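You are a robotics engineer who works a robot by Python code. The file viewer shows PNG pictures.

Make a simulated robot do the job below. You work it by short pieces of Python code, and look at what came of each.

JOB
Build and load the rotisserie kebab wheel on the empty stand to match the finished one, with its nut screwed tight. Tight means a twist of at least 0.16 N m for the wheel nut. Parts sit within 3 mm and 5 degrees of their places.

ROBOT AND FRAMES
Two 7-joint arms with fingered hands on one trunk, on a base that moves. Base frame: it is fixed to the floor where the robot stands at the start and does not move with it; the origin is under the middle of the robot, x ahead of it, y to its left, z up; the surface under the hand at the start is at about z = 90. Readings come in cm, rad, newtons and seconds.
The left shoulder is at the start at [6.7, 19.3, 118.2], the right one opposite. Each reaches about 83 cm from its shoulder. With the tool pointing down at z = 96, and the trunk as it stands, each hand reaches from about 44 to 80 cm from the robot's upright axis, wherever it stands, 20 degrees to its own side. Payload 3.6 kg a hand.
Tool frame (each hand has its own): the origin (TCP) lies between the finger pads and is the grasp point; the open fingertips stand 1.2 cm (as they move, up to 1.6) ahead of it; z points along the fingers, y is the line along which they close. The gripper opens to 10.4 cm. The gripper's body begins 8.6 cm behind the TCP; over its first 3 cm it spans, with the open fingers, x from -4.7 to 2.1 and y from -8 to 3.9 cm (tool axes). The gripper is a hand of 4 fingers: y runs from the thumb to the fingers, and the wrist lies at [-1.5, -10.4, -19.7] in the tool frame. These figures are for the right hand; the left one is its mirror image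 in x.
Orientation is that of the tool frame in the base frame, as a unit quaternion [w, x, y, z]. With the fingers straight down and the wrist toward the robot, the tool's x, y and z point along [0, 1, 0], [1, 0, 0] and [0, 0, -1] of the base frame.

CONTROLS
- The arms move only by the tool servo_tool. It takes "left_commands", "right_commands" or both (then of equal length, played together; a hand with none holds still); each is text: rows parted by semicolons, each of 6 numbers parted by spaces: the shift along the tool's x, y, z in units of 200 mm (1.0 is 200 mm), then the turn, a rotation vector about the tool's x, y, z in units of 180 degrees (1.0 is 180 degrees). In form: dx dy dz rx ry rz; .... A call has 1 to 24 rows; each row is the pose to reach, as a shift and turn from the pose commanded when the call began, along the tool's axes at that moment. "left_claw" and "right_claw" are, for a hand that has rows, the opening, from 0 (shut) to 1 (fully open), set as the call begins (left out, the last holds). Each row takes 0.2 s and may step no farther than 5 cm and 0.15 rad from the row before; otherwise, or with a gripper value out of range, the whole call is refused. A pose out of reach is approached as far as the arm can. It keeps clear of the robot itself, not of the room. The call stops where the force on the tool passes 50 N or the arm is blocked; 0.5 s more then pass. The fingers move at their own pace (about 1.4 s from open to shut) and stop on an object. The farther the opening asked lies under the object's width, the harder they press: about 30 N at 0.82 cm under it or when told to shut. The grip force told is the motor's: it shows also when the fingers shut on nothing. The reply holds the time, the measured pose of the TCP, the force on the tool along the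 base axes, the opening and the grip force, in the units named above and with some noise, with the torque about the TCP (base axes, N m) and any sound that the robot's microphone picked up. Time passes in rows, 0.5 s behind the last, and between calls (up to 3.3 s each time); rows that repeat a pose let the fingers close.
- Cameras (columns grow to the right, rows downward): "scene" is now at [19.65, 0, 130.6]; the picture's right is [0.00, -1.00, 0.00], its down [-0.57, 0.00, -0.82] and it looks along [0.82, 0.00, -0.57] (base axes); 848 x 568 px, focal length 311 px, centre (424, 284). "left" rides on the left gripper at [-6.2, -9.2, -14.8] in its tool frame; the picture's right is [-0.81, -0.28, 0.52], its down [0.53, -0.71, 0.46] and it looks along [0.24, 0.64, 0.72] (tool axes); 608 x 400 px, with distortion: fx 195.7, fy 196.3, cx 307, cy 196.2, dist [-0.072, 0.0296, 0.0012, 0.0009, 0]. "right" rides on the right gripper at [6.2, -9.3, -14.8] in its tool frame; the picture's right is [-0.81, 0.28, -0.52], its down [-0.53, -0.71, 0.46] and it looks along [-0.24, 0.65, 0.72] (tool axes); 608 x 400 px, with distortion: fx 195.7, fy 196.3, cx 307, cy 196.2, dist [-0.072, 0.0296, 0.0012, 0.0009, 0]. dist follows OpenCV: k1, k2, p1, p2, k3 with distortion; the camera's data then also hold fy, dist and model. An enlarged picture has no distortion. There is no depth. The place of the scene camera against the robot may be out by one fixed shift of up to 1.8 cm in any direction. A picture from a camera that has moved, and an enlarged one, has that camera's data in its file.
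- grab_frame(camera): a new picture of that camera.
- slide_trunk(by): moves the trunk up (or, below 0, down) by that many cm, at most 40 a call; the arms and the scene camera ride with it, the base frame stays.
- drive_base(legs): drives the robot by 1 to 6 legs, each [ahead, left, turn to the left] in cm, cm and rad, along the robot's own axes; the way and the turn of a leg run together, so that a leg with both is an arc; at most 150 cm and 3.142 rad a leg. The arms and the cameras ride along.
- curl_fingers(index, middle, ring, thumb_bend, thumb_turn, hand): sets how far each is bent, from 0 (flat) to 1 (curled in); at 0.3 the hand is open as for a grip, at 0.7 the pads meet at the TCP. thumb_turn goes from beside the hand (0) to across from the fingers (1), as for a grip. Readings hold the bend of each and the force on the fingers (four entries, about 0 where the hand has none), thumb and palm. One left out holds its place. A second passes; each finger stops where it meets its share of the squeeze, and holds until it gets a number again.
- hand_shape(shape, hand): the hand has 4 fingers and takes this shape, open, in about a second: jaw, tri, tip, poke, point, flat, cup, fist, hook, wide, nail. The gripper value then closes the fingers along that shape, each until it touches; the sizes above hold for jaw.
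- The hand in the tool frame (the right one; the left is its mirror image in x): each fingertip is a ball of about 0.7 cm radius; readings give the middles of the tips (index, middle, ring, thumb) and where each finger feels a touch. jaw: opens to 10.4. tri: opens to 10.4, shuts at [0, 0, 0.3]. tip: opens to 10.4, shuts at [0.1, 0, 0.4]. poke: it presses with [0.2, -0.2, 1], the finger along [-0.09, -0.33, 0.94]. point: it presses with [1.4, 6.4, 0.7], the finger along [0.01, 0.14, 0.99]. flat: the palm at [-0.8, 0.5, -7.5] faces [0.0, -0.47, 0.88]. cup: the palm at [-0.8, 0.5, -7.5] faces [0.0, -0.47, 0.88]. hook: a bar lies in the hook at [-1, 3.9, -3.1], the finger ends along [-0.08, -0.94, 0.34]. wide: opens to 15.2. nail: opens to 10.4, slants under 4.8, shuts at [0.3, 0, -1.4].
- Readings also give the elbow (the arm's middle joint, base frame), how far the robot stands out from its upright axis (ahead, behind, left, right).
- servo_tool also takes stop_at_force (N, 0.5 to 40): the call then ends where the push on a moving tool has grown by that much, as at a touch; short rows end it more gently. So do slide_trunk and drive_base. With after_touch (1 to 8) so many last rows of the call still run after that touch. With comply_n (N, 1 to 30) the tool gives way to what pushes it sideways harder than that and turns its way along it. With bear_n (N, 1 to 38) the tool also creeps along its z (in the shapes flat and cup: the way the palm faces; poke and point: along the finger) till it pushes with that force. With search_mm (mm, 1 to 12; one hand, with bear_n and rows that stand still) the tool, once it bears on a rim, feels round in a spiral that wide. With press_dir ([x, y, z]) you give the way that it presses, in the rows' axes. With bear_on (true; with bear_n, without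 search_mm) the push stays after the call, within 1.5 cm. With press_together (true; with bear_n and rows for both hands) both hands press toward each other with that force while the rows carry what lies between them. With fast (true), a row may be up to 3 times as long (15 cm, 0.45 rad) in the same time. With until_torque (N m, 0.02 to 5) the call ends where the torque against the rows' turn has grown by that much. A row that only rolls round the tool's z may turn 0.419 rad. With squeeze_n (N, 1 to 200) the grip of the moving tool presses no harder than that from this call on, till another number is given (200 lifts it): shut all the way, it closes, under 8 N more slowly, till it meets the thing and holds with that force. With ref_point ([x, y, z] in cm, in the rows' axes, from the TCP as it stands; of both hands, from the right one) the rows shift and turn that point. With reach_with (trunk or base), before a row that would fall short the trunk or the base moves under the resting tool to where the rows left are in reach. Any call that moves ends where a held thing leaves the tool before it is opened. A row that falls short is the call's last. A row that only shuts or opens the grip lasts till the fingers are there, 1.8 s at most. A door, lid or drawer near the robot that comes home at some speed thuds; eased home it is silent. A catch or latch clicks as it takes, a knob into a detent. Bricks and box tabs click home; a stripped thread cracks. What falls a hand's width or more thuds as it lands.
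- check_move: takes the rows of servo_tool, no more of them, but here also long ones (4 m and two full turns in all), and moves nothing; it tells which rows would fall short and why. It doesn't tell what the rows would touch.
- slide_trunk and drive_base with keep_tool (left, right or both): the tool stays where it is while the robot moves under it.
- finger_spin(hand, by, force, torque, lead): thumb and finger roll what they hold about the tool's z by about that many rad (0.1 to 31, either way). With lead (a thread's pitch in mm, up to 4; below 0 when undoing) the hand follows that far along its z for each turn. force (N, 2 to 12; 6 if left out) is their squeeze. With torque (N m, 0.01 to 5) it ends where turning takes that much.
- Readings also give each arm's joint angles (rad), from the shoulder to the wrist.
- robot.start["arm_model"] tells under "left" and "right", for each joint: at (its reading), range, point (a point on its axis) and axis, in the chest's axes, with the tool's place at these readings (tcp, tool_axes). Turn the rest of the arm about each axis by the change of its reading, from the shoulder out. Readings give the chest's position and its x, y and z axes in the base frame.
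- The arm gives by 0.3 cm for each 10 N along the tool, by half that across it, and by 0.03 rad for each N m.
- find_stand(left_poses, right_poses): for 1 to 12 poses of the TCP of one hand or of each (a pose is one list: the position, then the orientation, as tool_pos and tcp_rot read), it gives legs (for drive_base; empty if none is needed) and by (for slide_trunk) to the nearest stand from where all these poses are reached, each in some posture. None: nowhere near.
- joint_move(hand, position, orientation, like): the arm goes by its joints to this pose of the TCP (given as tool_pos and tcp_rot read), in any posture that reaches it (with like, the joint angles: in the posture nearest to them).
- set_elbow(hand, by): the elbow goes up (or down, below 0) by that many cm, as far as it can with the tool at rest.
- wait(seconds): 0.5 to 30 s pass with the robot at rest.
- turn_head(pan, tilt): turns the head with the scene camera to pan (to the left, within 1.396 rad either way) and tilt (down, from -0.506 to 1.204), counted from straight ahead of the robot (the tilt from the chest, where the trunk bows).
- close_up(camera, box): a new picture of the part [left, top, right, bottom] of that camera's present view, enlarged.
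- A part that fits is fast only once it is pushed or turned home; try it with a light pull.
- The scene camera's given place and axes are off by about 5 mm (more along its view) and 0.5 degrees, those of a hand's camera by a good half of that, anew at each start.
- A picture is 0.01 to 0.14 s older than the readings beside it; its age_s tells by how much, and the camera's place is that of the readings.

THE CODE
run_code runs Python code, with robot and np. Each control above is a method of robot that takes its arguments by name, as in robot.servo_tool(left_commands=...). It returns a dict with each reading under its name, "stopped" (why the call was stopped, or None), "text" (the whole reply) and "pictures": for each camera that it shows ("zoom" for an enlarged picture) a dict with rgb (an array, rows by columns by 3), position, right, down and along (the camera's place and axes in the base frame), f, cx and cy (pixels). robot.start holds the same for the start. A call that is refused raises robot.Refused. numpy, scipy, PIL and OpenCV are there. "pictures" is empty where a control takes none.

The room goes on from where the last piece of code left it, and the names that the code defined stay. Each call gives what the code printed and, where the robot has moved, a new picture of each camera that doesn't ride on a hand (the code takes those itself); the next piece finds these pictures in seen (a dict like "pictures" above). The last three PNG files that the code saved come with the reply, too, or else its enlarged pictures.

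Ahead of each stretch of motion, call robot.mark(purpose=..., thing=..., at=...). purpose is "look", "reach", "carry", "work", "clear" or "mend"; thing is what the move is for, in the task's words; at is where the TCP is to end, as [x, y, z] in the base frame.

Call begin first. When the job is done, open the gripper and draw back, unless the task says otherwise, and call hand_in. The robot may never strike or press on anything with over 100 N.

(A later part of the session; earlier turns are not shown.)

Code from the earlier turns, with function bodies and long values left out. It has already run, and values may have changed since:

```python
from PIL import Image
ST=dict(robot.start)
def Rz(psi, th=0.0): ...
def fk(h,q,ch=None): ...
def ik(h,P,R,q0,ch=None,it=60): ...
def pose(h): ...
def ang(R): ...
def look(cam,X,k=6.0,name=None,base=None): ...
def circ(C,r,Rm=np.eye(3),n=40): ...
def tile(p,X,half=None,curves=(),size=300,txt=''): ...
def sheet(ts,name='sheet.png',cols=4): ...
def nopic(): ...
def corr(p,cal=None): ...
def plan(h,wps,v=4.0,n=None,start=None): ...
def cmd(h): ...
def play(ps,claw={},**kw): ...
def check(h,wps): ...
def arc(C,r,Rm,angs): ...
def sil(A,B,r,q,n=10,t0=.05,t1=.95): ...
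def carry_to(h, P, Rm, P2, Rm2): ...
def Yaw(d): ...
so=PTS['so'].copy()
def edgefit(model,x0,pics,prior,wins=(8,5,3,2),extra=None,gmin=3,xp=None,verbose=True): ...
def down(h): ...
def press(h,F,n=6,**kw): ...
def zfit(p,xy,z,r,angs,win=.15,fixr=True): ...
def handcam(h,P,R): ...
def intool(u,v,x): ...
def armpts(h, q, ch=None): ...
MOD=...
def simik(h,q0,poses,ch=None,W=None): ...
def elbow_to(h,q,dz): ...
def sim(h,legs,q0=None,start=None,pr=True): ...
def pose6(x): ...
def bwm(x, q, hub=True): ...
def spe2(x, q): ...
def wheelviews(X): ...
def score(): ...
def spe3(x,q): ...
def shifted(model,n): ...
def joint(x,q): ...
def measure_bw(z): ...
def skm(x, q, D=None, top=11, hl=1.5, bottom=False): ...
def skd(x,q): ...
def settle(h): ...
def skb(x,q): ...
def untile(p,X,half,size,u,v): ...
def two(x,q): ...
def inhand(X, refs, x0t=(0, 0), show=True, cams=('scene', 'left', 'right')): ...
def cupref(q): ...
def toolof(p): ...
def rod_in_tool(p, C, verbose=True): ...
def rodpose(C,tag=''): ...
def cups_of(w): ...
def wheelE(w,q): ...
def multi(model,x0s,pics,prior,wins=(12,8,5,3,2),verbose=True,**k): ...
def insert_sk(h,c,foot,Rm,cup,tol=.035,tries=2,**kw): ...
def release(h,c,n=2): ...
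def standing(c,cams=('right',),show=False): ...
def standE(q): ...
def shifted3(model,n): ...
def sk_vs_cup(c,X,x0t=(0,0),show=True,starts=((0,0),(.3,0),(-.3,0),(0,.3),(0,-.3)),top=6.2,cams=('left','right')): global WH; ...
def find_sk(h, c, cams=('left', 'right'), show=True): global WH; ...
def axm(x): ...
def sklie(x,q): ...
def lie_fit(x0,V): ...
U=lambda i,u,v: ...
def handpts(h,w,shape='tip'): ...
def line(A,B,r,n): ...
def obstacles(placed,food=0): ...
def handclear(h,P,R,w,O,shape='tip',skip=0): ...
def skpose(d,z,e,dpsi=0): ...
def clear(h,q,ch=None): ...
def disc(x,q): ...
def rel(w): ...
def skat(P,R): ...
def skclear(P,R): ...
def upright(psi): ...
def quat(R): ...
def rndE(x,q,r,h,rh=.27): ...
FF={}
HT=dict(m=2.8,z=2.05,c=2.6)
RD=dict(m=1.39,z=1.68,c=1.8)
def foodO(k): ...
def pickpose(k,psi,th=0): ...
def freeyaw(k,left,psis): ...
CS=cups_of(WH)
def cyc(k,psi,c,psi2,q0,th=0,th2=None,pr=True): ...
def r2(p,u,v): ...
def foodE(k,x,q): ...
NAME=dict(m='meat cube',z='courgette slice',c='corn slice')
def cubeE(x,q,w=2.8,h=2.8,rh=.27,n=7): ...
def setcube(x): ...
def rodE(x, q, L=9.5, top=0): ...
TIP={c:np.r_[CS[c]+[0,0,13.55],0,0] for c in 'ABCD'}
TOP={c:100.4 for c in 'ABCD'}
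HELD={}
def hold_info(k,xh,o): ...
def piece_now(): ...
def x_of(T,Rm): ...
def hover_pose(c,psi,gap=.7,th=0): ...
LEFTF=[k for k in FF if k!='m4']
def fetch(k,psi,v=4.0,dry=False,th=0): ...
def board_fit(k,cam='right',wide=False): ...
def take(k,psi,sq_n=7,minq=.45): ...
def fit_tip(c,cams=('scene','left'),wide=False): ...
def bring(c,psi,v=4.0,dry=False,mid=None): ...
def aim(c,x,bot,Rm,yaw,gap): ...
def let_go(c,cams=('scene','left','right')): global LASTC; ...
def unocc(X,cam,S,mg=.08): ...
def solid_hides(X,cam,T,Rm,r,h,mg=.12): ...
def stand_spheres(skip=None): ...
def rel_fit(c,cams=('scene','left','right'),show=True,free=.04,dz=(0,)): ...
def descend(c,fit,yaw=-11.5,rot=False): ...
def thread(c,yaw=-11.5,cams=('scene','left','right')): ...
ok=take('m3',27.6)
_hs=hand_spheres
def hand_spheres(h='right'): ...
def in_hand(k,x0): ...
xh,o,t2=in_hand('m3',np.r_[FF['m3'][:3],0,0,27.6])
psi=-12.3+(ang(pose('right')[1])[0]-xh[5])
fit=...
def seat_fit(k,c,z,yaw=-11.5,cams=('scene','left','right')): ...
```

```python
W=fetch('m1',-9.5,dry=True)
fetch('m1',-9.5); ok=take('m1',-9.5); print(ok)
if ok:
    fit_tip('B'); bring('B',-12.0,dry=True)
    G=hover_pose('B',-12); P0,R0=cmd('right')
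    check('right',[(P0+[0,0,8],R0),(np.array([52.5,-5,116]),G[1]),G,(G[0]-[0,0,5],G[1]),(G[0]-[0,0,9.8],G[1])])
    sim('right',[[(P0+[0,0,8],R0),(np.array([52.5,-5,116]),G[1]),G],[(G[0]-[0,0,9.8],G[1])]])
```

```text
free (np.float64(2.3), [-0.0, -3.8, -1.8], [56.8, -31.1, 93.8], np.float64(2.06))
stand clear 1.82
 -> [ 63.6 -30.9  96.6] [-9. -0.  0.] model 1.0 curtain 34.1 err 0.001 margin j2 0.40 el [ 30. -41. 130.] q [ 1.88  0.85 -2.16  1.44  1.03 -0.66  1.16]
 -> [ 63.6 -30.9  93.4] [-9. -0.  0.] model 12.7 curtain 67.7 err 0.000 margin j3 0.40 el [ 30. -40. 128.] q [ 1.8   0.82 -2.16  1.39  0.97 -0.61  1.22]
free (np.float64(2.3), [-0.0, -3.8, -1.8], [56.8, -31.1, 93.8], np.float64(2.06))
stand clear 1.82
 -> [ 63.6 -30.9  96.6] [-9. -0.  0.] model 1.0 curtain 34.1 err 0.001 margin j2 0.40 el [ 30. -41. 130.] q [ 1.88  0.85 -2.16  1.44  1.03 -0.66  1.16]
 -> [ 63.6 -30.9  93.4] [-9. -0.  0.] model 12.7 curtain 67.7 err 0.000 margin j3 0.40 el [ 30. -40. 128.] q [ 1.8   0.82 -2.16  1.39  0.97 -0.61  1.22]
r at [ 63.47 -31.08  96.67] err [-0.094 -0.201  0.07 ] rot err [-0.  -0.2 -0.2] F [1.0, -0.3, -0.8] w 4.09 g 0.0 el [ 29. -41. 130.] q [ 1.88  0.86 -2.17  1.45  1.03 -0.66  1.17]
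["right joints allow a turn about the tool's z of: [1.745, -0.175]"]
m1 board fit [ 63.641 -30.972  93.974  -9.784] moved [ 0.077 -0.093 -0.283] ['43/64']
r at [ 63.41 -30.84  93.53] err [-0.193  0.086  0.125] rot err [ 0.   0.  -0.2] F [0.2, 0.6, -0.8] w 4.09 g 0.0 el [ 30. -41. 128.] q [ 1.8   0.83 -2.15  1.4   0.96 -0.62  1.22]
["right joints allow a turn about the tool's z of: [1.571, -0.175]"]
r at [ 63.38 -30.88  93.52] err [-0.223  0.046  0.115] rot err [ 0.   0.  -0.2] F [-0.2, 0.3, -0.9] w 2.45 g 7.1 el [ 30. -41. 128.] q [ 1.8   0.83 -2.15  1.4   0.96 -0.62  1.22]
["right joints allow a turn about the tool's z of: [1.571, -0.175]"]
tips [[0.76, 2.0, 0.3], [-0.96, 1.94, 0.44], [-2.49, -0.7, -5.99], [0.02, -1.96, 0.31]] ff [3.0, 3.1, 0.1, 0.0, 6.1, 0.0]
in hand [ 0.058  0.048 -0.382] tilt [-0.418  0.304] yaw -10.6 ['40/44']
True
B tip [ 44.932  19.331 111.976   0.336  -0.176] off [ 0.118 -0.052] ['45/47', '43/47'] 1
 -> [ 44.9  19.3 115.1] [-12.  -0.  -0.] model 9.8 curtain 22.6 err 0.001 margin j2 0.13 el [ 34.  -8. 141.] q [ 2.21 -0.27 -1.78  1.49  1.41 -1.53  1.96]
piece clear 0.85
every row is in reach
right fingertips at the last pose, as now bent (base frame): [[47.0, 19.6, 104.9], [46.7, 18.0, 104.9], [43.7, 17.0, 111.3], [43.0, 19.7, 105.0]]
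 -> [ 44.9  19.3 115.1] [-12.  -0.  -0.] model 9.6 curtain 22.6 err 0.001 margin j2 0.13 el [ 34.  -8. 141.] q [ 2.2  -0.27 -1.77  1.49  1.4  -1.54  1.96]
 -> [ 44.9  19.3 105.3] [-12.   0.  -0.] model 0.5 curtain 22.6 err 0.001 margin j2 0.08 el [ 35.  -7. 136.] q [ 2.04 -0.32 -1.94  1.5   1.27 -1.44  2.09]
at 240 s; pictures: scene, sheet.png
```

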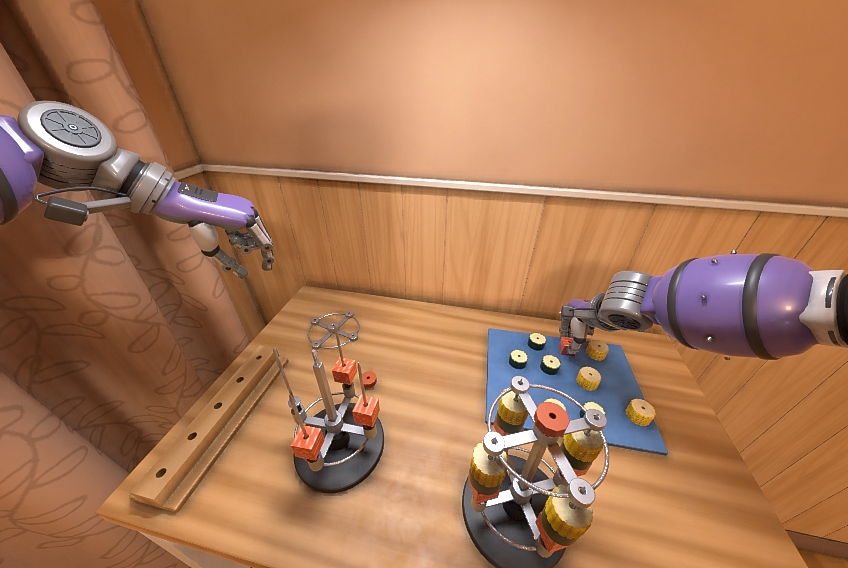

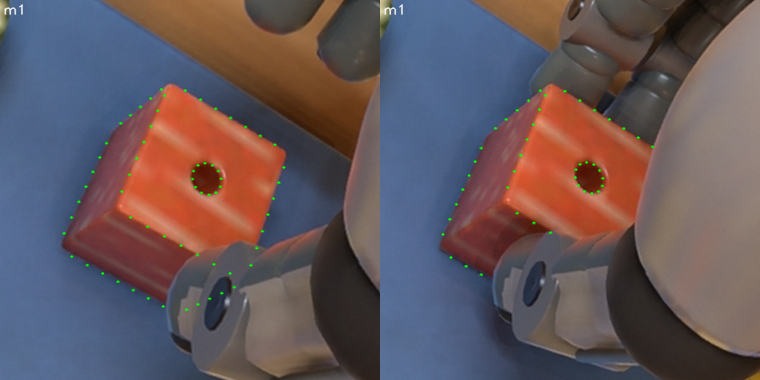

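```python
psi=-12.0+(ang(pose('right')[1])[0]-x_of(*piece_now())[5]); print(psi)
if bring('B',psi) and thread('B',yaw=-12.0): let_go('B')
```

```text
-11.36863338623116
 -> [ 44.9  19.3 115.1] [-11.  -0.  -0.] model 9.8 curtain 22.7 err 0.001 margin j2 0.14 el [ 34.  -8. 141.] q [ 2.21 -0.26 -1.78  1.5   1.41 -1.53  1.95]
piece clear 0.85
r at [ 44.87  19.37 115.19] err [-0.003  0.086  0.095] rot err [-0.2  0.1 -0.1] F [0.3, 0.4, 0.1] w 2.28 g 7.3 el [ 36.  -9. 138.] q [ 2.09 -0.25 -1.66  1.49  1.27 -1.66  1.92]
["right joints allow a turn about the tool's z of: [0.349, -2.793]"]
[3.5, 2.3, 0.0, 0.1, 5.8, 0.1]
bottom-tip [-0.143  0.242  0.758] piece tilt [1.358 2.422] yaw -13.6 vs pred [-0.035  0.062 -0.04 ] tip [ 44.919  19.305 111.976   0.319  -0.17 ] shifts [-0.01 -0.08  0.01 -0.16  0.04 -0.03  0.01  0.02 -0.01] ['67/84', '67/85', '61/65'] q 0.83
r at [ 45.03  19.2  114.67] err [0.123 0.115 0.029] rot err [-0.   0.3 -0.2] F [-0.2, 0.0, -0.5] w 2.33 g 7.1 el [ 36.  -9. 137.] q [ 2.05 -0.24 -1.65  1.53  1.19 -1.7   1.92]
["right joints allow a turn about the tool's z of: [0.349, -2.793]"]
bottom-tip [ 0.15  -0.103  0.347] piece tilt [-1.25  -0.288] yaw -12.0 vs pred [-0.023 -0.003  0.07 ] tip [ 44.913  19.294 111.976   0.199  -0.131] shifts [-0.   -0.07  0.01 -0.13  0.    0.03 -0.01  0.04 -0.01] ['62/80', '64/83', '61/67'] q 0.81
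r at [ 44.84  19.15 105.01] err [ 0.061 -0.071 -0.038] rot err [-0.2  0.4 -0.3] F [0.5, 0.3, -0.3] w 2.4 g 6.6 el [ 37.  -9. 126.] q [ 1.69 -0.24 -1.65  1.53  0.84 -1.77  1.91]
["right joints allow a turn about the tool's z of: [0.349, -2.793]"]
down 9.659999999999997 of 9.593657265966598 [3.1, 2.5, 0.1, 0.1, 5.7, 0.0]
r at [ 44.73  19.15 105.13] err [-0.049 -0.071  0.082] rot err [-0.   0.3 -0.3] F [0.2, 0.2, 0.4] w 3.93 g 0.0 el [ 37.  -9. 126.] q [ 1.69 -0.24 -1.65  1.53  0.84 -1.77  1.91]
["right joints allow a turn about the tool's z of: [0.349, -2.793]"]
m1 on B [ 44.89  19.19 103.13  -0.97   0.16 -10.25] ['5/6', '45/57', '46/55']
at 252 s; pictures: scene, hover.png, sheet.png
```

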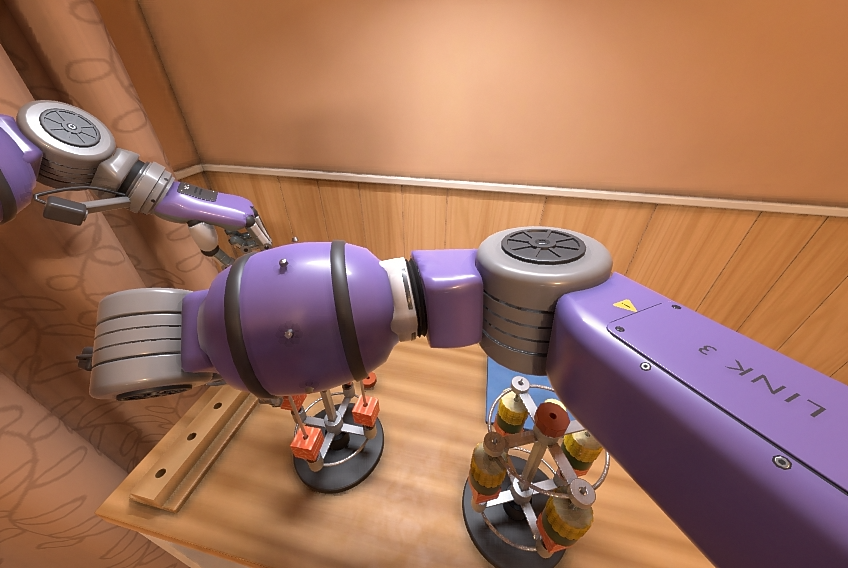

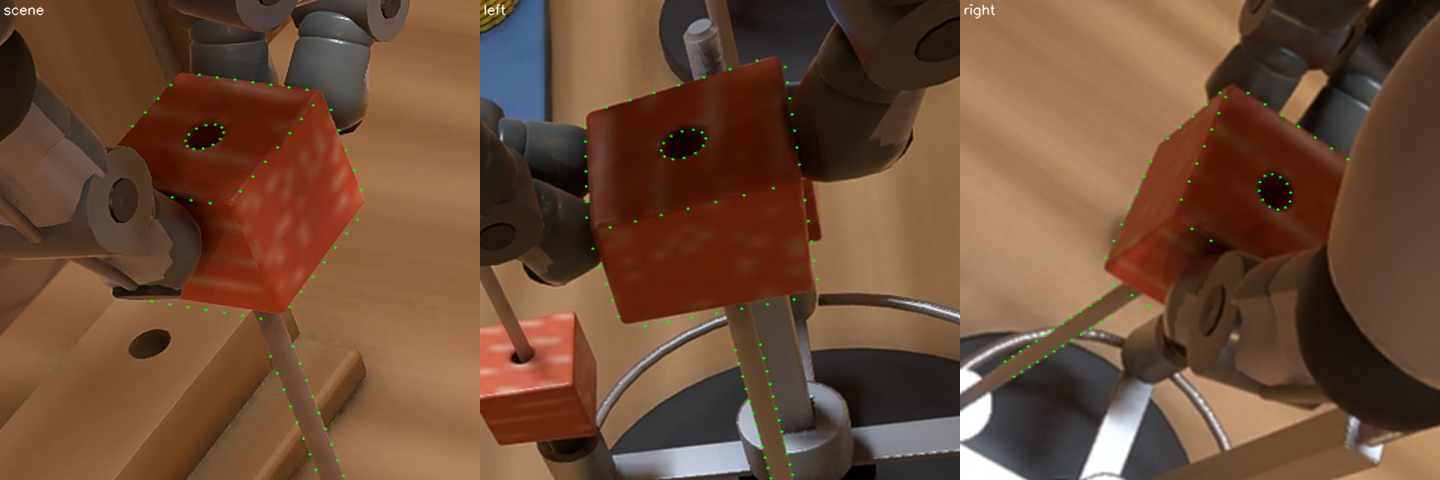

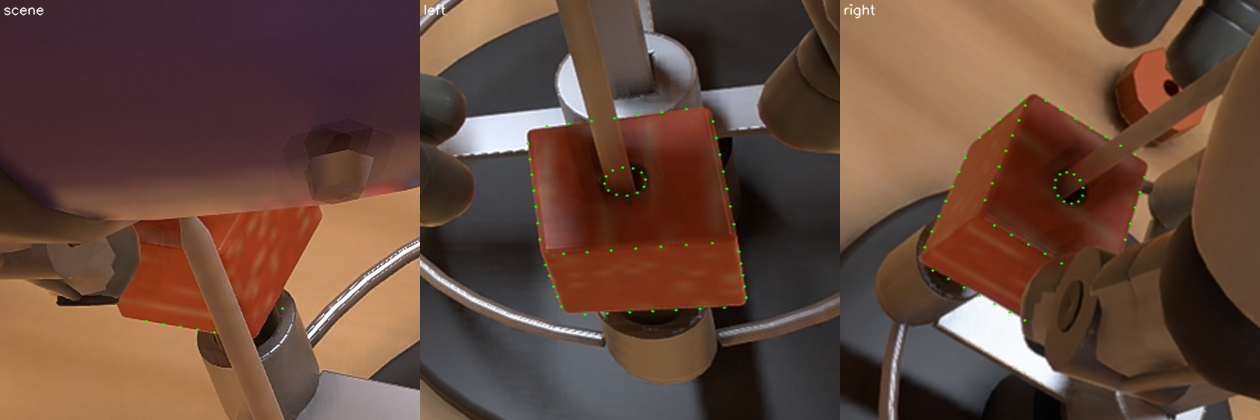

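```python
HT['m']=2.73
for c in 'ABCD': TOP[c]=103.15
def stackO(tops,skip):
    O=[line(so,so+[0,0,15.3],.62,24),line(so+[0,0,15.5],so+[0,0,17.6],.3,5)]
    for c in 'ABCD':
        O.append(line(CS[c],CS[c]+[0,0,13.5],.22,30))
        if c!=skip: O+=[np.c_[circ(np.r_[CS[c][:2],z],1.85,n=16),np.zeros(16)] for z in np.arange(tops,100,-.7)]
    return np.vstack(O)
for c in 'ABCD':
    print(c,[(psi,float(handclear('right',np.r_[CS[c][:2],105],Rz(psi),4.7,stackO(105.2,c),'tri')[0]),float(handclear('right',np.r_[CS[c][:2],107.3],Rz(psi),4.9,stackO(107.8,c),'tri')[0])) for psi in(15,30,45,60,75,90)])
W=fetch('z2',20,dry=True); q=np.array(ST['right_joint angles'])
for P,R in plan('right',W,v=4)[::2]:
    q=ik('right',P,R,q,None,20)[0]; S=armpts('right',q); print(P.round(),fk('right',q)[2][3].round(),(np.linalg.norm(S[:,None,:3]-MOD[None],axis=2)-S[:,3:]).min().round(1))
nopic()
```

```text
A [(15, 0.88, 1.05), (30, 0.88, 1.53), (45, 0.88, 1.53), (60, 0.88, 1.53), (75, 0.88, 1.53), (90, 0.88, 1.53)]
B [(15, 0.88, 1.53), (30, 0.88, 1.53), (45, 0.88, 1.53), (60, 0.51, 0.64), (75, -0.07, 0.05), (90, 0.14, 0.27)]
C [(15, 0.17, 0.29), (30, 0.1, 0.4), (45, 0.47, 0.78), (60, 0.88, 1.53), (75, 0.88, 1.53), (90, 0.88, 1.53)]
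D [(15, 0.89, 1.35), (30, 0.89, 1.45), (45, 0.86, 0.83), (60, 0.02, 0.07), (75, -0.09, 0.03), (90, -0.2, -0.07)]
free (np.float64(2.7), [-0.0, -4.0, -1.8], [58.1, -24.1, 93.2], np.float64(1.26))
stand clear 1.75
 -> [ 60.2 -19.6  96.6] [20.  0. -0.] model 0.7 curtain 23.0 err 0.001 margin j6 0.12 el [ 28. -41. 122.] q [ 1.45  0.88 -1.51  1.6   1.02 -0.8   0.55]
 -> [ 60.2 -19.6  92.6] [20.  0. -0.] model 4.7 curtain 63.3 err 0.000 margin j4 0.94 el [ 28. -41. 121.] q [ 1.38  0.84 -1.53  1.54  0.97 -0.73  0.56]
[ 45.  19. 106.] [ 37.  -9. 127.] 7.4
[ 45.  19. 111.] [ 37.  -9. 129.] 9.6
[ 46.  16. 116.] [ 38. -12. 132.] 11.8
[ 48.   8. 116.] [ 38. -21. 131.] 12.2
[ 51.   1. 115.] [ 37. -29. 131.] 13.4
[ 53.  -6. 114.] [ 34. -36. 129.] 12.8
[ 56. -12. 109.] [ 31. -40. 127.] 11.2
[ 59. -18. 105.] [ 28. -42. 126.] 9.0
[ 60. -20.  99.] [ 28. -42. 123.] 6.5
[ 60. -20.  97.] [ 28. -41. 122.] 5.7
at 252 s; pictures: none.png
```

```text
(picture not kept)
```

```python
fetch('z2',35); print(clear('right',ST['right_joint angles'])); sim('right',[[pickpose('z2',35)]]); ok=take('z2',35); print(ok)
```

```text
free (np.float64(1.73), [-0.0, -4.0, -1.8], [58.1, -24.1, 93.2], np.float64(1.26))
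stand clear 1.75
 -> [ 60.2 -19.6  96.6] [35.  0.  0.] model 0.7 curtain 23.0 err 0.001 margin j6 0.12 el [ 28. -41. 122.] q [ 1.43  0.87 -1.47  1.51  1.33 -0.75  0.04]
 -> [ 60.2 -19.6  92.6] [35. -0. -0.] model 5.5 curtain 62.8 err 0.000 margin j4 1.04 el [ 28. -41. 120.] q [ 1.37  0.84 -1.49  1.44  1.31 -0.67  0.02]
r at [ 60.2  -19.66  96.72] err [-0.041 -0.099  0.12 ] rot err [-0.   0.2 -0.4] F [-0.6, -0.2, 0.1] w 4.64 g 0.0 el [ 28. -42. 124.] q [ 1.56  0.88 -1.64  1.52  1.38 -0.68  0.08]
["right joints allow a turn about the tool's z of: [2.793, -1.222]"]
(np.float64(6.669724572569873), np.float64(62.99080234772419))
 -> [ 60.2 -19.6  92.6] [35. -0. -0.] model 5.5 curtain 62.8 err 0.000 margin j3 0.91 el [ 29. -41. 122.] q [ 1.48  0.84 -1.66  1.45  1.37 -0.59  0.05]
z2 board fit [ 60.191 -19.559  93.132   0.   ] moved [-0.05   0.002  0.   ] ['36/61']
r at [ 60.08 -19.59  92.7 ] err [-0.136 -0.03   0.094] rot err [-0.   0.2 -0.4] F [-0.1, 0.3, 0.5] w 4.64 g 0.1 el [ 29. -41. 122.] q [ 1.5   0.85 -1.68  1.46  1.37 -0.59  0.07]
["right joints allow a turn about the tool's z of: [0.0, 0.0]"]
r at [ 60.08 -19.59  92.7 ] err [-0.136 -0.03   0.094] rot err [-0.   0.2 -0.4] F [-0.2, -0.2, 0.1] w 3.16 g 5.6 el [ 29. -41. 122.] q [ 1.5   0.85 -1.68  1.46  1.37 -0.59  0.07]
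["right joints allow a turn about the tool's z of: [0.0, 0.0]"]
tips [[0.78, 2.27, 0.35], [-0.89, 2.1, 0.44], [-2.59, -0.73, -6.06], [-0.01, -2.23, 0.28]] ff [1.8, 2.5, 0.1, 0.0, 3.8, 0.0]
in hand [-0.008  0.063 -0.303] tilt [-0.051  0.041] yaw 0.0 ['27/41']
True
at 259 s; pictures: scene, sheet.png
```

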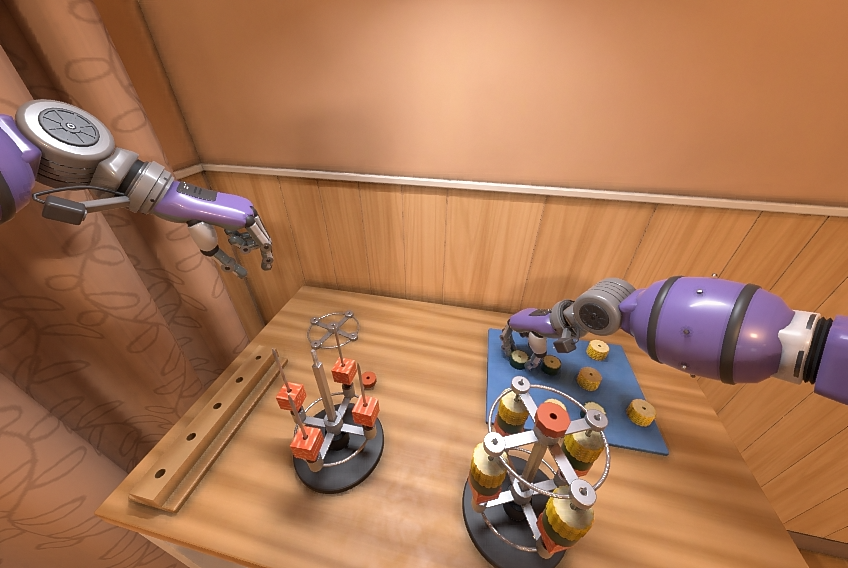

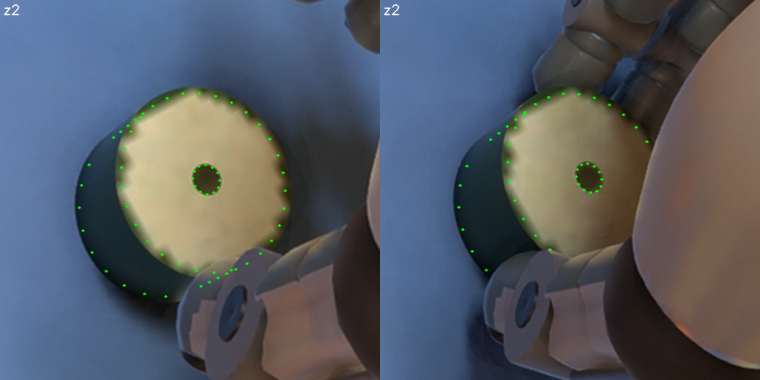

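```python
def rndE(x,q,r,h,rh=.27,top=True):
    Rm=pose6(np.r_[x[:5],0]); o=x[:3]; a0=np.degrees(np.arctan2(*(q['position']-o)[1::-1]))
    return np.vstack([arc(o,r,Rm,a0+(np.arange(0,360,12) if top else np.arange(96,265,12))),arc(o,rh,Rm,np.arange(0,360,20)),sil(o,o-Rm[:,2]*h,r,q,5,.15,.85),arc(o-Rm[:,2]*h,r,Rm,a0+np.arange(-70,71,10))])
for k in('z1','z3'):
    V=[look('scene',FF[k][:3]-[0,0,1],6),look('right',FF[k][:3]-[0,0,1],4)]
    m=shifted3(lambda x,q:rndE(np.r_[x[:3],0,0],q,x[3],x[4],.277,False),5)
    x=edgefit(m,np.r_[FF[k][:3],1.8,2.05,np.zeros(9)],V[:1],[.2,.2,.05,.2,.2]+[.1]*6+[.01]*3,wins=(6,3,2))
sheet([tile(V[0],x[:3]-[0,0,1],3,[m(x,corr(V[0]))[:,:3]],400)],'a.png')
RD['z']=round(float(x[3]),2); HT['z']=round(float(x[4]),2); print(RD,HT)
def foodE(k,x,q):
    if k[0]=='m': return cubeE(x,q,2.73,2.73,rh=.3)
    if k[0]=='z': return rndE(x,q,RD['z'],HT['z'],.277,False)
    return rndE(x,q,RD['c']-.035,HT['c']-.1,.277)
xh,o,t2=in_hand('z2',np.r_[FF['z2'][:3],0,0,0]); hold_info('z2',xh,o)
fit_tip('A')
if bring('A',50): fit=rel_fit('A')
```

```text
edgefit [ 65.288 -24.937  93.198   1.896   1.957  -0.      0.      0.     -0.      0.      0.      0.     -0.      0.   ] sd [0.057 0.035 0.048 0.021 0.067 0.1   0.1   0.1   0.1   0.1   0.1   0.01  0.01  0.01 ] inl ['25/58']
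edgefit [ 58.798 -25.635  93.185   1.794   2.002  -0.     -0.      0.      0.     -0.     -0.      0.      0.      0.   ] sd [0.047 0.031 0.048 0.015 0.041 0.1   0.1   0.1   0.1   0.1   0.1   0.01  0.01  0.01 ] inl ['51/58']
{'m': 1.39, 'z': 1.79, 'c': 1.8} {'m': 2.73, 'z': 2.0, 'c': 2.6}
in hand [ 0.028  0.06  -0.34 ] tilt [0.123 0.046] yaw 0.0 ['35/40']
A tip [ 49.342  12.507 111.941   0.086  -0.124] off [-0.067 -0.116] ['37/39', '38/39'] 1
 -> [ 49.3  12.4 114.3] [50. -0. -0.] model 5.6 curtain 33.5 err 0.001 margin j4 0.61 el [ 38. -25. 133.] q [ 1.91  0.27 -1.57  1.74  1.3  -1.06  0.7 ]
piece clear 0.82
r at [ 49.37  12.51 114.21] err [ 0.045  0.067 -0.091] rot err [-0.4  0.3  0. ] F [0.6, 0.4, 0.3] w 3.05 g 7.1 el [ 38. -24. 133.] q [ 1.92  0.26 -1.57  1.73  1.31 -1.07  0.69]
["right joints allow a turn about the tool's z of: [2.094, -1.92]"]
[2.4, 3.0, 0.0, 0.1, 5.5, 0.0]
bottom-tip [0.074 0.101 0.789] piece tilt [0.526 1.168] yaw 15.5 vs pred [ 0.075 -0.005  0.18 ] tip [ 49.349  12.488 111.941   0.026  -0.118] shifts [ 0.   -0.05  0.   -0.01 -0.09  0.05  0.02  0.03  0.01] ['66/73', '70/73', '61/63'] q 0.94
at 262 s; pictures: scene, a.png, sheet.png
```

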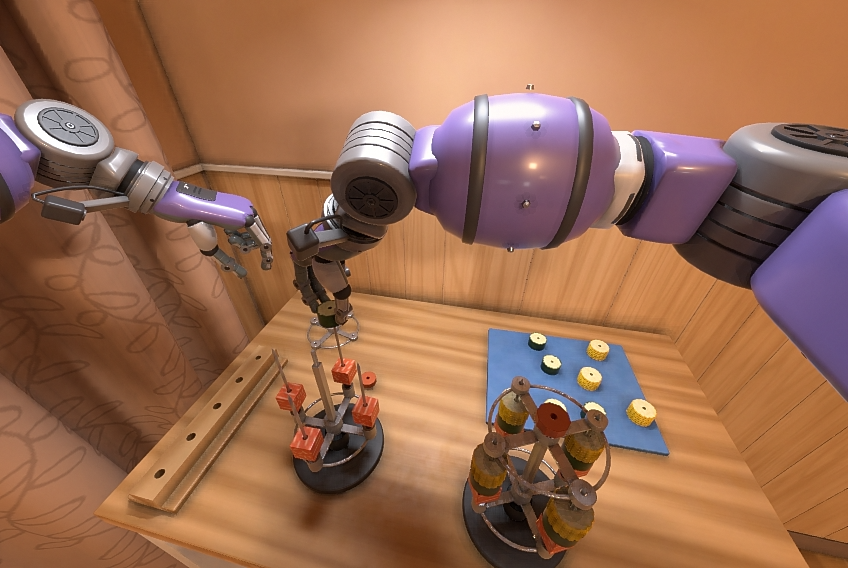

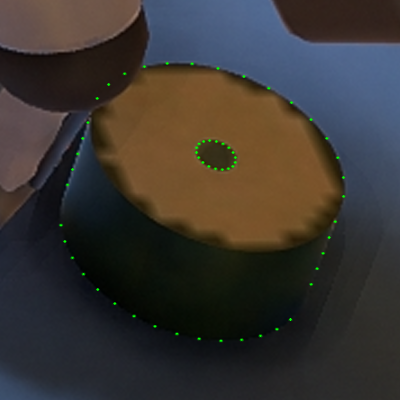

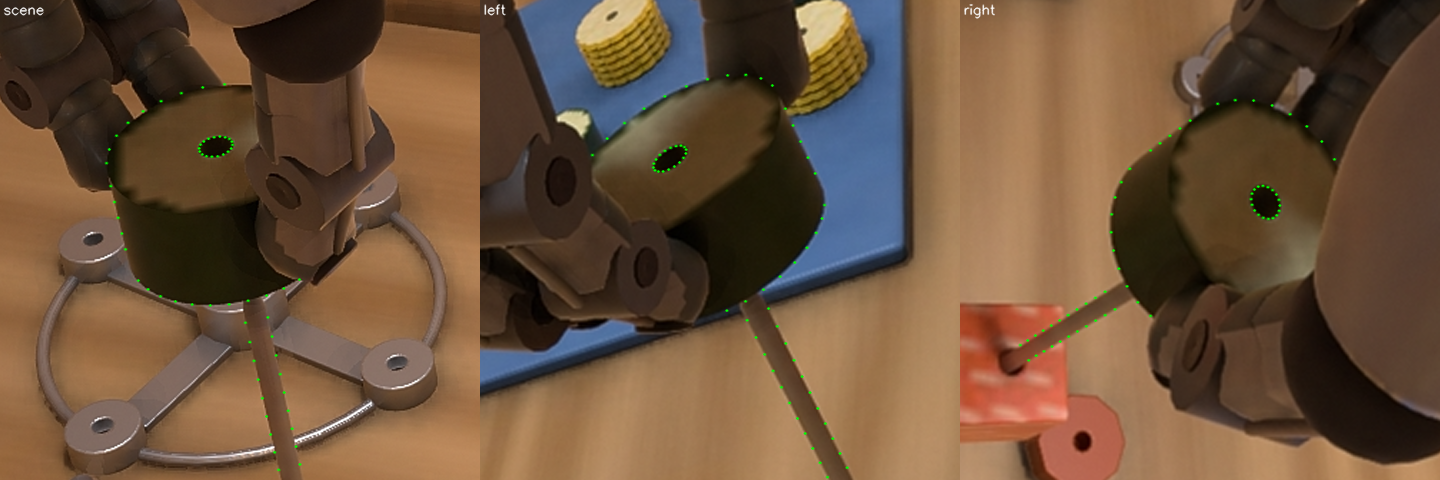

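```python
def descend(c,fit):
    k=HELD['k']; h=HT[k[0]]; x,bot,Rm=fit; e=bot-x[6:9]; ax=pose6(np.r_[x[6:11],0])[:,2]
    G=(cmd('right')[0]-[e[0],e[1],0],cmd('right')[1]); z0=pose('right')[0][2]
    D=min(z0-(x[8]-6.9),bot[2]-TOP[c]-.12)
    ds=([.1] if np.hypot(*e[:2])>.15 else [])+[.3,.6,.95]+list(np.linspace(.95,D,int(np.ceil((D-.95)/.5))+1)[1:])
    robot.mark(purpose='work',thing=NAME[k[0]],at=[*G[0][:2],z0-D])
    r=play({'right':[(G[0]-ax*d_/ax[2],G[1]) for d_ in ds]},stop_at_force=2.5)
    print('down',z0-pose('right')[0][2],'of',D,ST['right_finger forces']); return r.get('stopped') is None or z0-pose('right')[0][2]>D-.4
def thread(c,cams=('scene','left','right')):
    x,bot,Rm=fit=rel_fit(c,cams); e=bot-x[6:9]; Image.open('sheet.png').save('hover.png')
    if np.hypot(*e[:2])>.4 or rel_fit.q<.72 or np.hypot(*(x[3:5]-x[9:11]))>3.2 or e[2]<.3: print('CHECK'); return False
    return descend(c,fit)
if descend('A',fit):
    let_go('A'); Image.open('sheet.png').save('seat.png')
    fetch('z1',65); ok=take('z1',65); print(ok)
```

```text
r at [ 49.2   12.53 105.02] err [-0.07   0.185 -0.111] rot err [-0.4  0.3  0. ] F [-0.8, 0.0, 0.4] w 3.06 g 6.8 el [ 38. -25. 128.] q [ 1.76  0.27 -1.68  1.74  1.1  -0.96  0.76]
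["right joints allow a turn about the tool's z of: [2.269, -1.92]"]
down 9.189999999999998 of 9.169340830719634 [2.3, 3.6, 0.0, 0.0, 5.7, 0.1]
r at [ 49.18  12.52 105.05] err [-0.09   0.175 -0.081] rot err [-0.4  0.3  0. ] F [0.3, 1.0, 0.3] w 4.83 g 0.2 el [ 38. -25. 128.] q [ 1.76  0.27 -1.68  1.74  1.1  -0.96  0.76]
["right joints allow a turn about the tool's z of: [2.269, -1.92]"]
z2 on A [ 49.33  12.48 105.21   0.26  -0.3  -11.5 ] ['38/41', '44/45', '37/43']
free (np.float64(2.95), [-0.0, -4.1, -1.8], [60.2, -26.8, 93.2], np.float64(1.31))
stand clear 1.57
 -> [ 65.3 -24.9  96.6] [65. -0.  0.] model 3.7 curtain 33.6 err 0.001 margin j4 0.65 el [ 34. -34. 122.] q [ 1.49  0.59 -1.38  0.68  2.01 -1.13 -1.25]
 -> [ 65.3 -24.9  92.7] [65. -0.  0.] model 7.7 curtain 65.9 err 0.000 margin j4 0.48 el [ 34. -32. 120.] q [ 1.43  0.51 -1.36  0.52  2.04 -1.11 -1.37]
r at [ 65.05 -25.    96.76] err [-0.211 -0.115  0.16 ] rot err [-0.3  0.3  0. ] F [0.9, -0.3, 0.2] w 4.88 g 0.0 el [ 34. -35. 122.] q [ 1.49  0.6  -1.37  0.7   2.   -1.13 -1.24]
["right joints allow a turn about the tool's z of: [2.793, -0.175]"]
z1 board fit [ 65.386 -24.927  93.198   0.   ] moved [ 0.125 -0.042  0.   ] ['52/58']
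r at [ 65.08 -24.9   92.58] err [-0.243  0.006 -0.084] rot err [-0.3  0.2  0. ] F [-0.3, 0.0, -0.7] w 4.88 g 0.0 el [ 35. -32. 120.] q [ 1.43  0.51 -1.33  0.52  2.01 -1.12 -1.36]
["right joints allow a turn about the tool's z of: [0.524, 0.0]"]
r at [ 65.07 -24.94  92.59] err [-0.253 -0.034 -0.074] rot err [-0.3  0.2  0. ] F [0.4, -0.1, 0.3] w 2.98 g 6.8 el [ 35. -32. 120.] q [ 1.43  0.51 -1.33  0.53  2.01 -1.12 -1.36]
["right joints allow a turn about the tool's z of: [0.524, 0.0]"]
tips [[0.84, 2.08, 0.45], [-0.96, 2.21, 0.35], [-2.43, -0.73, -6.0], [0.14, -2.31, 0.33]] ff [2.0, 3.5, 0.1, 0.0, 5.6, 0.0]
in hand [-0.089 -0.024 -0.474] tilt [-0.106 -0.137] yaw 0.0 ['34/38']
True
at 275 s; pictures: scene, seat.png, sheet.png
```

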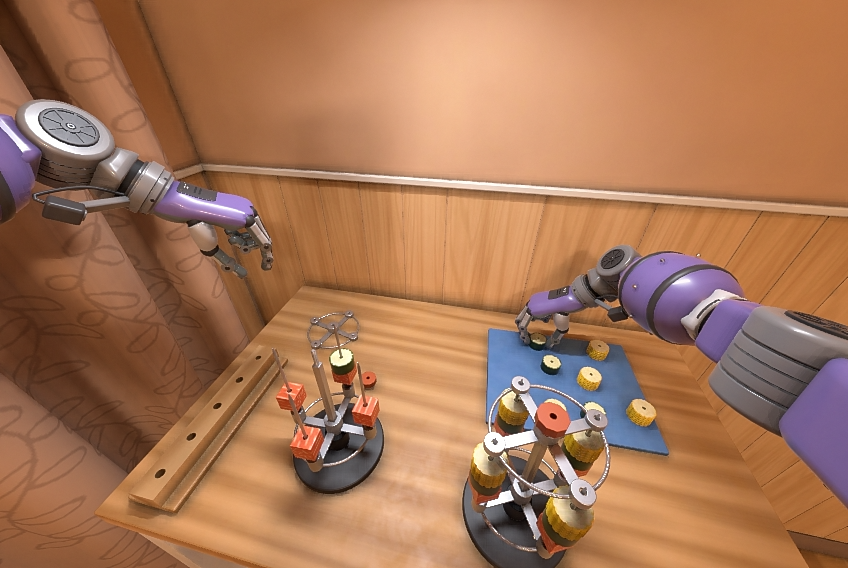

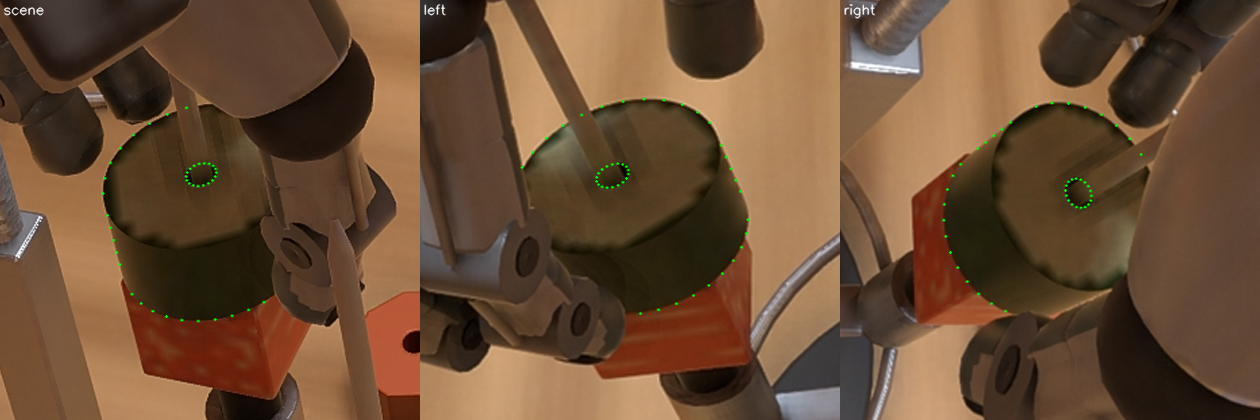

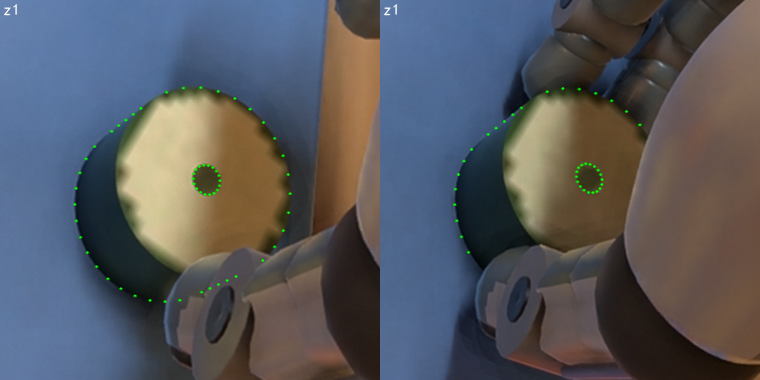

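```python
def mclear(legs,h='right',q0=None):
    q=np.array(ST[h+'_joint angles'] if q0 is None else q0); st=cmd(h); out=[]; St=stackO(107.8,None)[:,:3]
    for W in legs:
        ps=plan(h,W,v=3,start=st); st=ps[-1]
        for P,R in ps:
            q=ik(h,P,R,q,None,20)[0]; S=armpts(h,q); A=S[:-6]; out.append([(np.linalg.norm(S[:,None,:3]-MOD[None],axis=2)-S[:,3:]).min(),(np.linalg.norm(A[:,None,:3]-St[None],axis=2)-A[:,3:]).min()])
    m=np.min(out,0); print('arm clear of model %.1f, of stand %.1f'%tuple(m),'end elbow',fk(h,q)[2][3].round()); return m.min()
def bringW(c,psi):
    P0,R0=cmd('right'); G=hover_pose(c,psi); p0=ang(R0)[0]; f=lambda s:Rz(p0+(psi-p0)*s)
    W=[(P0+[0,0,8.],R0,3.5),(np.array([52.5,-5,G[0][2]+1.2]),f(.55),5)]; d=W[-1][0]-G[0]; d[2]=0; d/=np.linalg.norm(d)
    return W+[(G[0]+d*(5 if c in 'BC' else 3)+[0,0,2.0 if c in 'BC' else 1.2],f(.95),1.5),G]
def deliver(c,psi,cams=('scene','left')):
    fit_tip(c,cams=cams); W=bringW(c,psi)
    if mclear([W,[(W[-1][0]-[0,0,9.3],W[-1][1])]])<3: print('CHECK elbow'); return False
    if bring(c,psi) and thread(c):
        xs=let_go(c); Image.open('sheet.png').save('seat.png'); return abs(xs[2]-TOP[c])<.3
    return False
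ok=deliver('C',68); print(ok)
```

```text
C tip [ 38.262  14.992 111.807  -0.265   0.419] off [0.209 0.203] ['36/39', '32/39'] 49
arm clear of model 6.5, of stand 10.3 end elbow [ 38. -24. 128.]
 -> [ 38.2  15.  114. ] [68.  0. -0.] model 8.3 curtain 33.0 err 0.001 margin j4 0.51 el [ 38. -24. 133.] q [ 1.91  0.25 -1.55  2.    1.33 -1.04  0.67]
piece clear 0.70
r at [ 38.23  15.   113.95] err [ 0.041 -0.047 -0.082] rot err [-0.2  0.2 -0.1] F [0.5, -0.1, 0.4] w 2.89 g 7.3 el [ 38. -24. 134.] q [ 1.92  0.25 -1.56  1.99  1.33 -1.02  0.68]
["right joints allow a turn about the tool's z of: [2.269, -2.443]"]
[1.5, 3.7, 0.0, 0.1, 5.7, 0.0]
bottom-tip [ 0.157 -0.026  0.732] piece tilt [0.669 0.65 ] yaw 2.8 vs pred [ 0.129 -0.009  0.114] tip [ 38.254  14.987 111.807  -0.21    0.359] shifts [-0.01 -0.03  0.02 -0.04  0.02  0.02  0.01  0.01 -0.01] ['59/67', '30/31', '59/62'] q 0.93
r at [ 37.97  15.07 105.06] err [-0.005  0.03   0.071] rot err [-0.1  0.1 -0.1] F [-0.7, 0.4, -0.1] w 2.89 g 7.5 el [ 39. -23. 129.] q [ 1.76  0.23 -1.7   2.    1.08 -0.94  0.75]
["right joints allow a turn about the tool's z of: [2.269, -2.618]"]
down 8.89 of 9.043264950863076 [1.8, 3.7, 0.0, 0.0, 5.7, 0.1]
r at [ 37.97  15.06 105.06] err [-0.005  0.02   0.071] rot err [-0.1  0.1 -0.1] F [-0.9, -0.6, 0.7] w 4.82 g 0.1 el [ 39. -23. 129.] q [ 1.76  0.23 -1.7   2.    1.08 -0.94  0.75]
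["right joints allow a turn about the tool's z of: [2.269, -2.618]"]
z1 on C [ 38.2   14.87 105.23  -0.33  -0.07 -11.5 ] ['7/40', '1/3', '35/42']
True
at 285 s; pictures: scene, hover.png, sheet.png, seat.png
```

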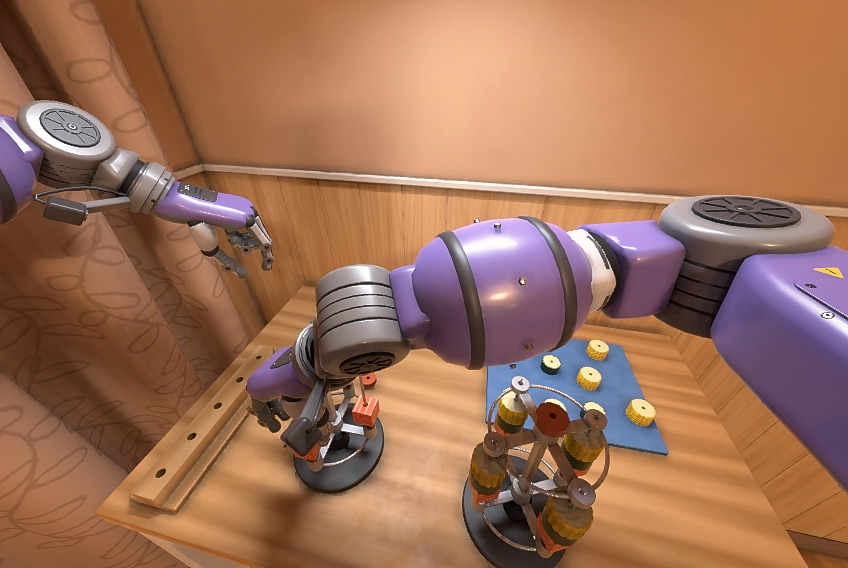

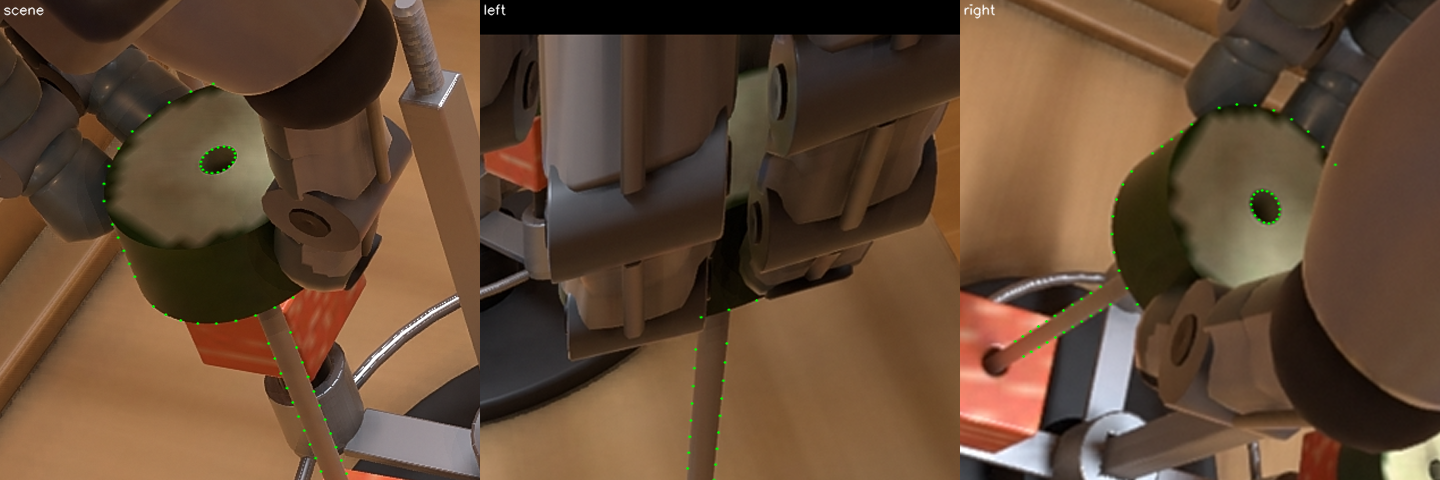

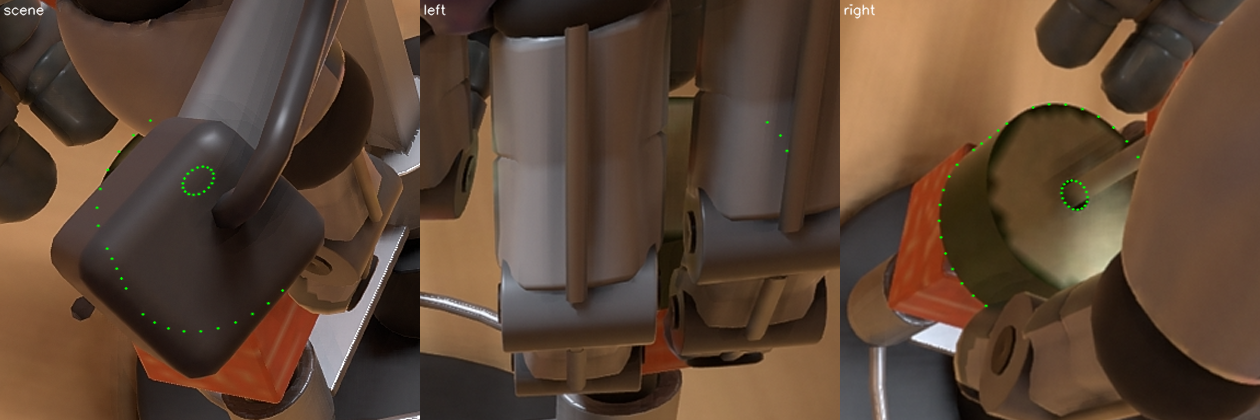

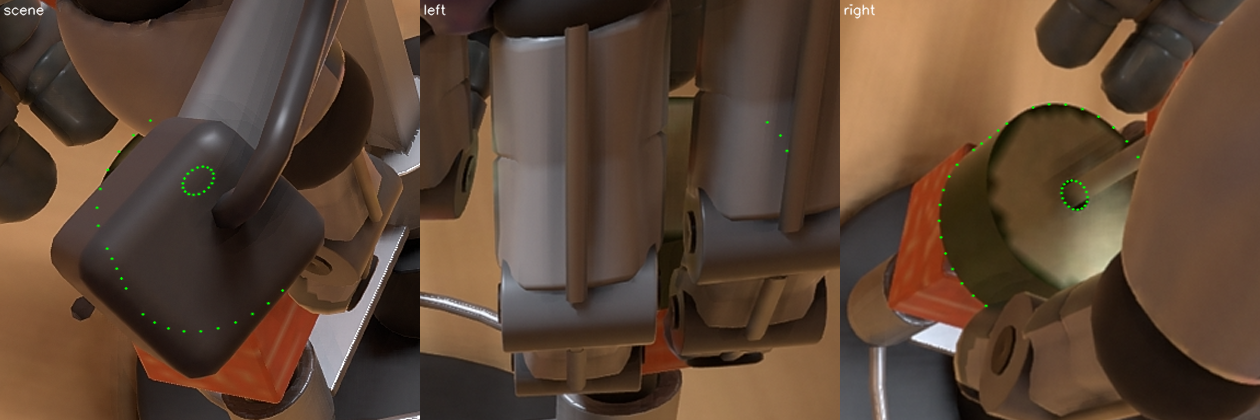

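```python
def fetchW(k,psi):
    P0,R0=cmd('right'); p0=ang(R0)[0]; f=lambda s:Rz(p0+(psi-p0)*s); G=pickpose(k,psi); Gp=(np.r_[G[0][:2],96.6],G[1])
    return [(np.r_[P0[:2],116.0],R0,1.5),(np.array([52.5,-5,115.]),f(.45),5),(Gp[0]+[0,0,7.],G[1],3.5),Gp],G
for k,psis in [('z3',(15,30,45)),('z4',(30,45,135)),('c4',(45,70,90)),('c3',(45,60)),('c2',(30,45,60)),('c1',(30,45))]:
    rest=[j for j in LEFTF if j!=k and not (k[0]=='c' and j[0]=='z')]
    for psi in psis:
        W,G=fetchW(k,psi); print(k,psi,'free',handclear('right',*G,5.0,np.vstack([foodO(j) for j in rest]),'tri')[0],end=' '); mclear([W,[G]])
nopic()
```

```text
z3 15 free 2.1 arm clear of model 5.9, of stand 11.3 end elbow [ 26. -44. 124.]
z3 30 free 1.13 arm clear of model 7.4, of stand 11.3 end elbow [ 26. -44. 123.]
z3 45 free 0.39 arm clear of model 7.5, of stand 11.3 end elbow [ 27. -43. 122.]
z4 30 free 2.11 arm clear of model 6.0, of stand 11.3 end elbow [ 17. -49. 126.]
z4 45 free 1.16 arm clear of model 7.5, of stand 11.3 end elbow [ 18. -48. 125.]
z4 135 free 1.45 arm clear of model 7.5, of stand 11.3 end elbow [ 29. -40. 121.]
c4 45 free 7.28 arm clear of model 2.4, of stand 11.3 end elbow [ 21. -47. 125.]
c4 70 free 7.14 arm clear of model 7.3, of stand 11.3 end elbow [ 22. -46. 123.]
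c4 90 free 5.86 arm clear of model 6.7, of stand 11.3 end elbow [ 25. -44. 122.]
c3 45 free 2.31 arm clear of model 7.5, of stand 11.3 end elbow [ 16. -49. 126.]
c3 60 free 2.37 arm clear of model 7.5, of stand 11.3 end elbow [ 18. -48. 125.]
c2 30 free 2.52 arm clear of model 7.5, of stand 11.3 end elbow [ 22. -47. 125.]
c2 45 free 2.41 arm clear of model 7.5, of stand 11.3 end elbow [ 23. -46. 124.]
c2 60 free 2.81 arm clear of model 7.5, of stand 11.3 end elbow [ 24. -45. 122.]
c1 30 free 5.13 arm clear of model 7.5, of stand 11.3 end elbow [ 27. -43. 122.]
c1 45 free 6.17 arm clear of model 7.5, of stand 11.3 end elbow [ 29. -41. 121.]
at 285 s; pictures: none.png
```

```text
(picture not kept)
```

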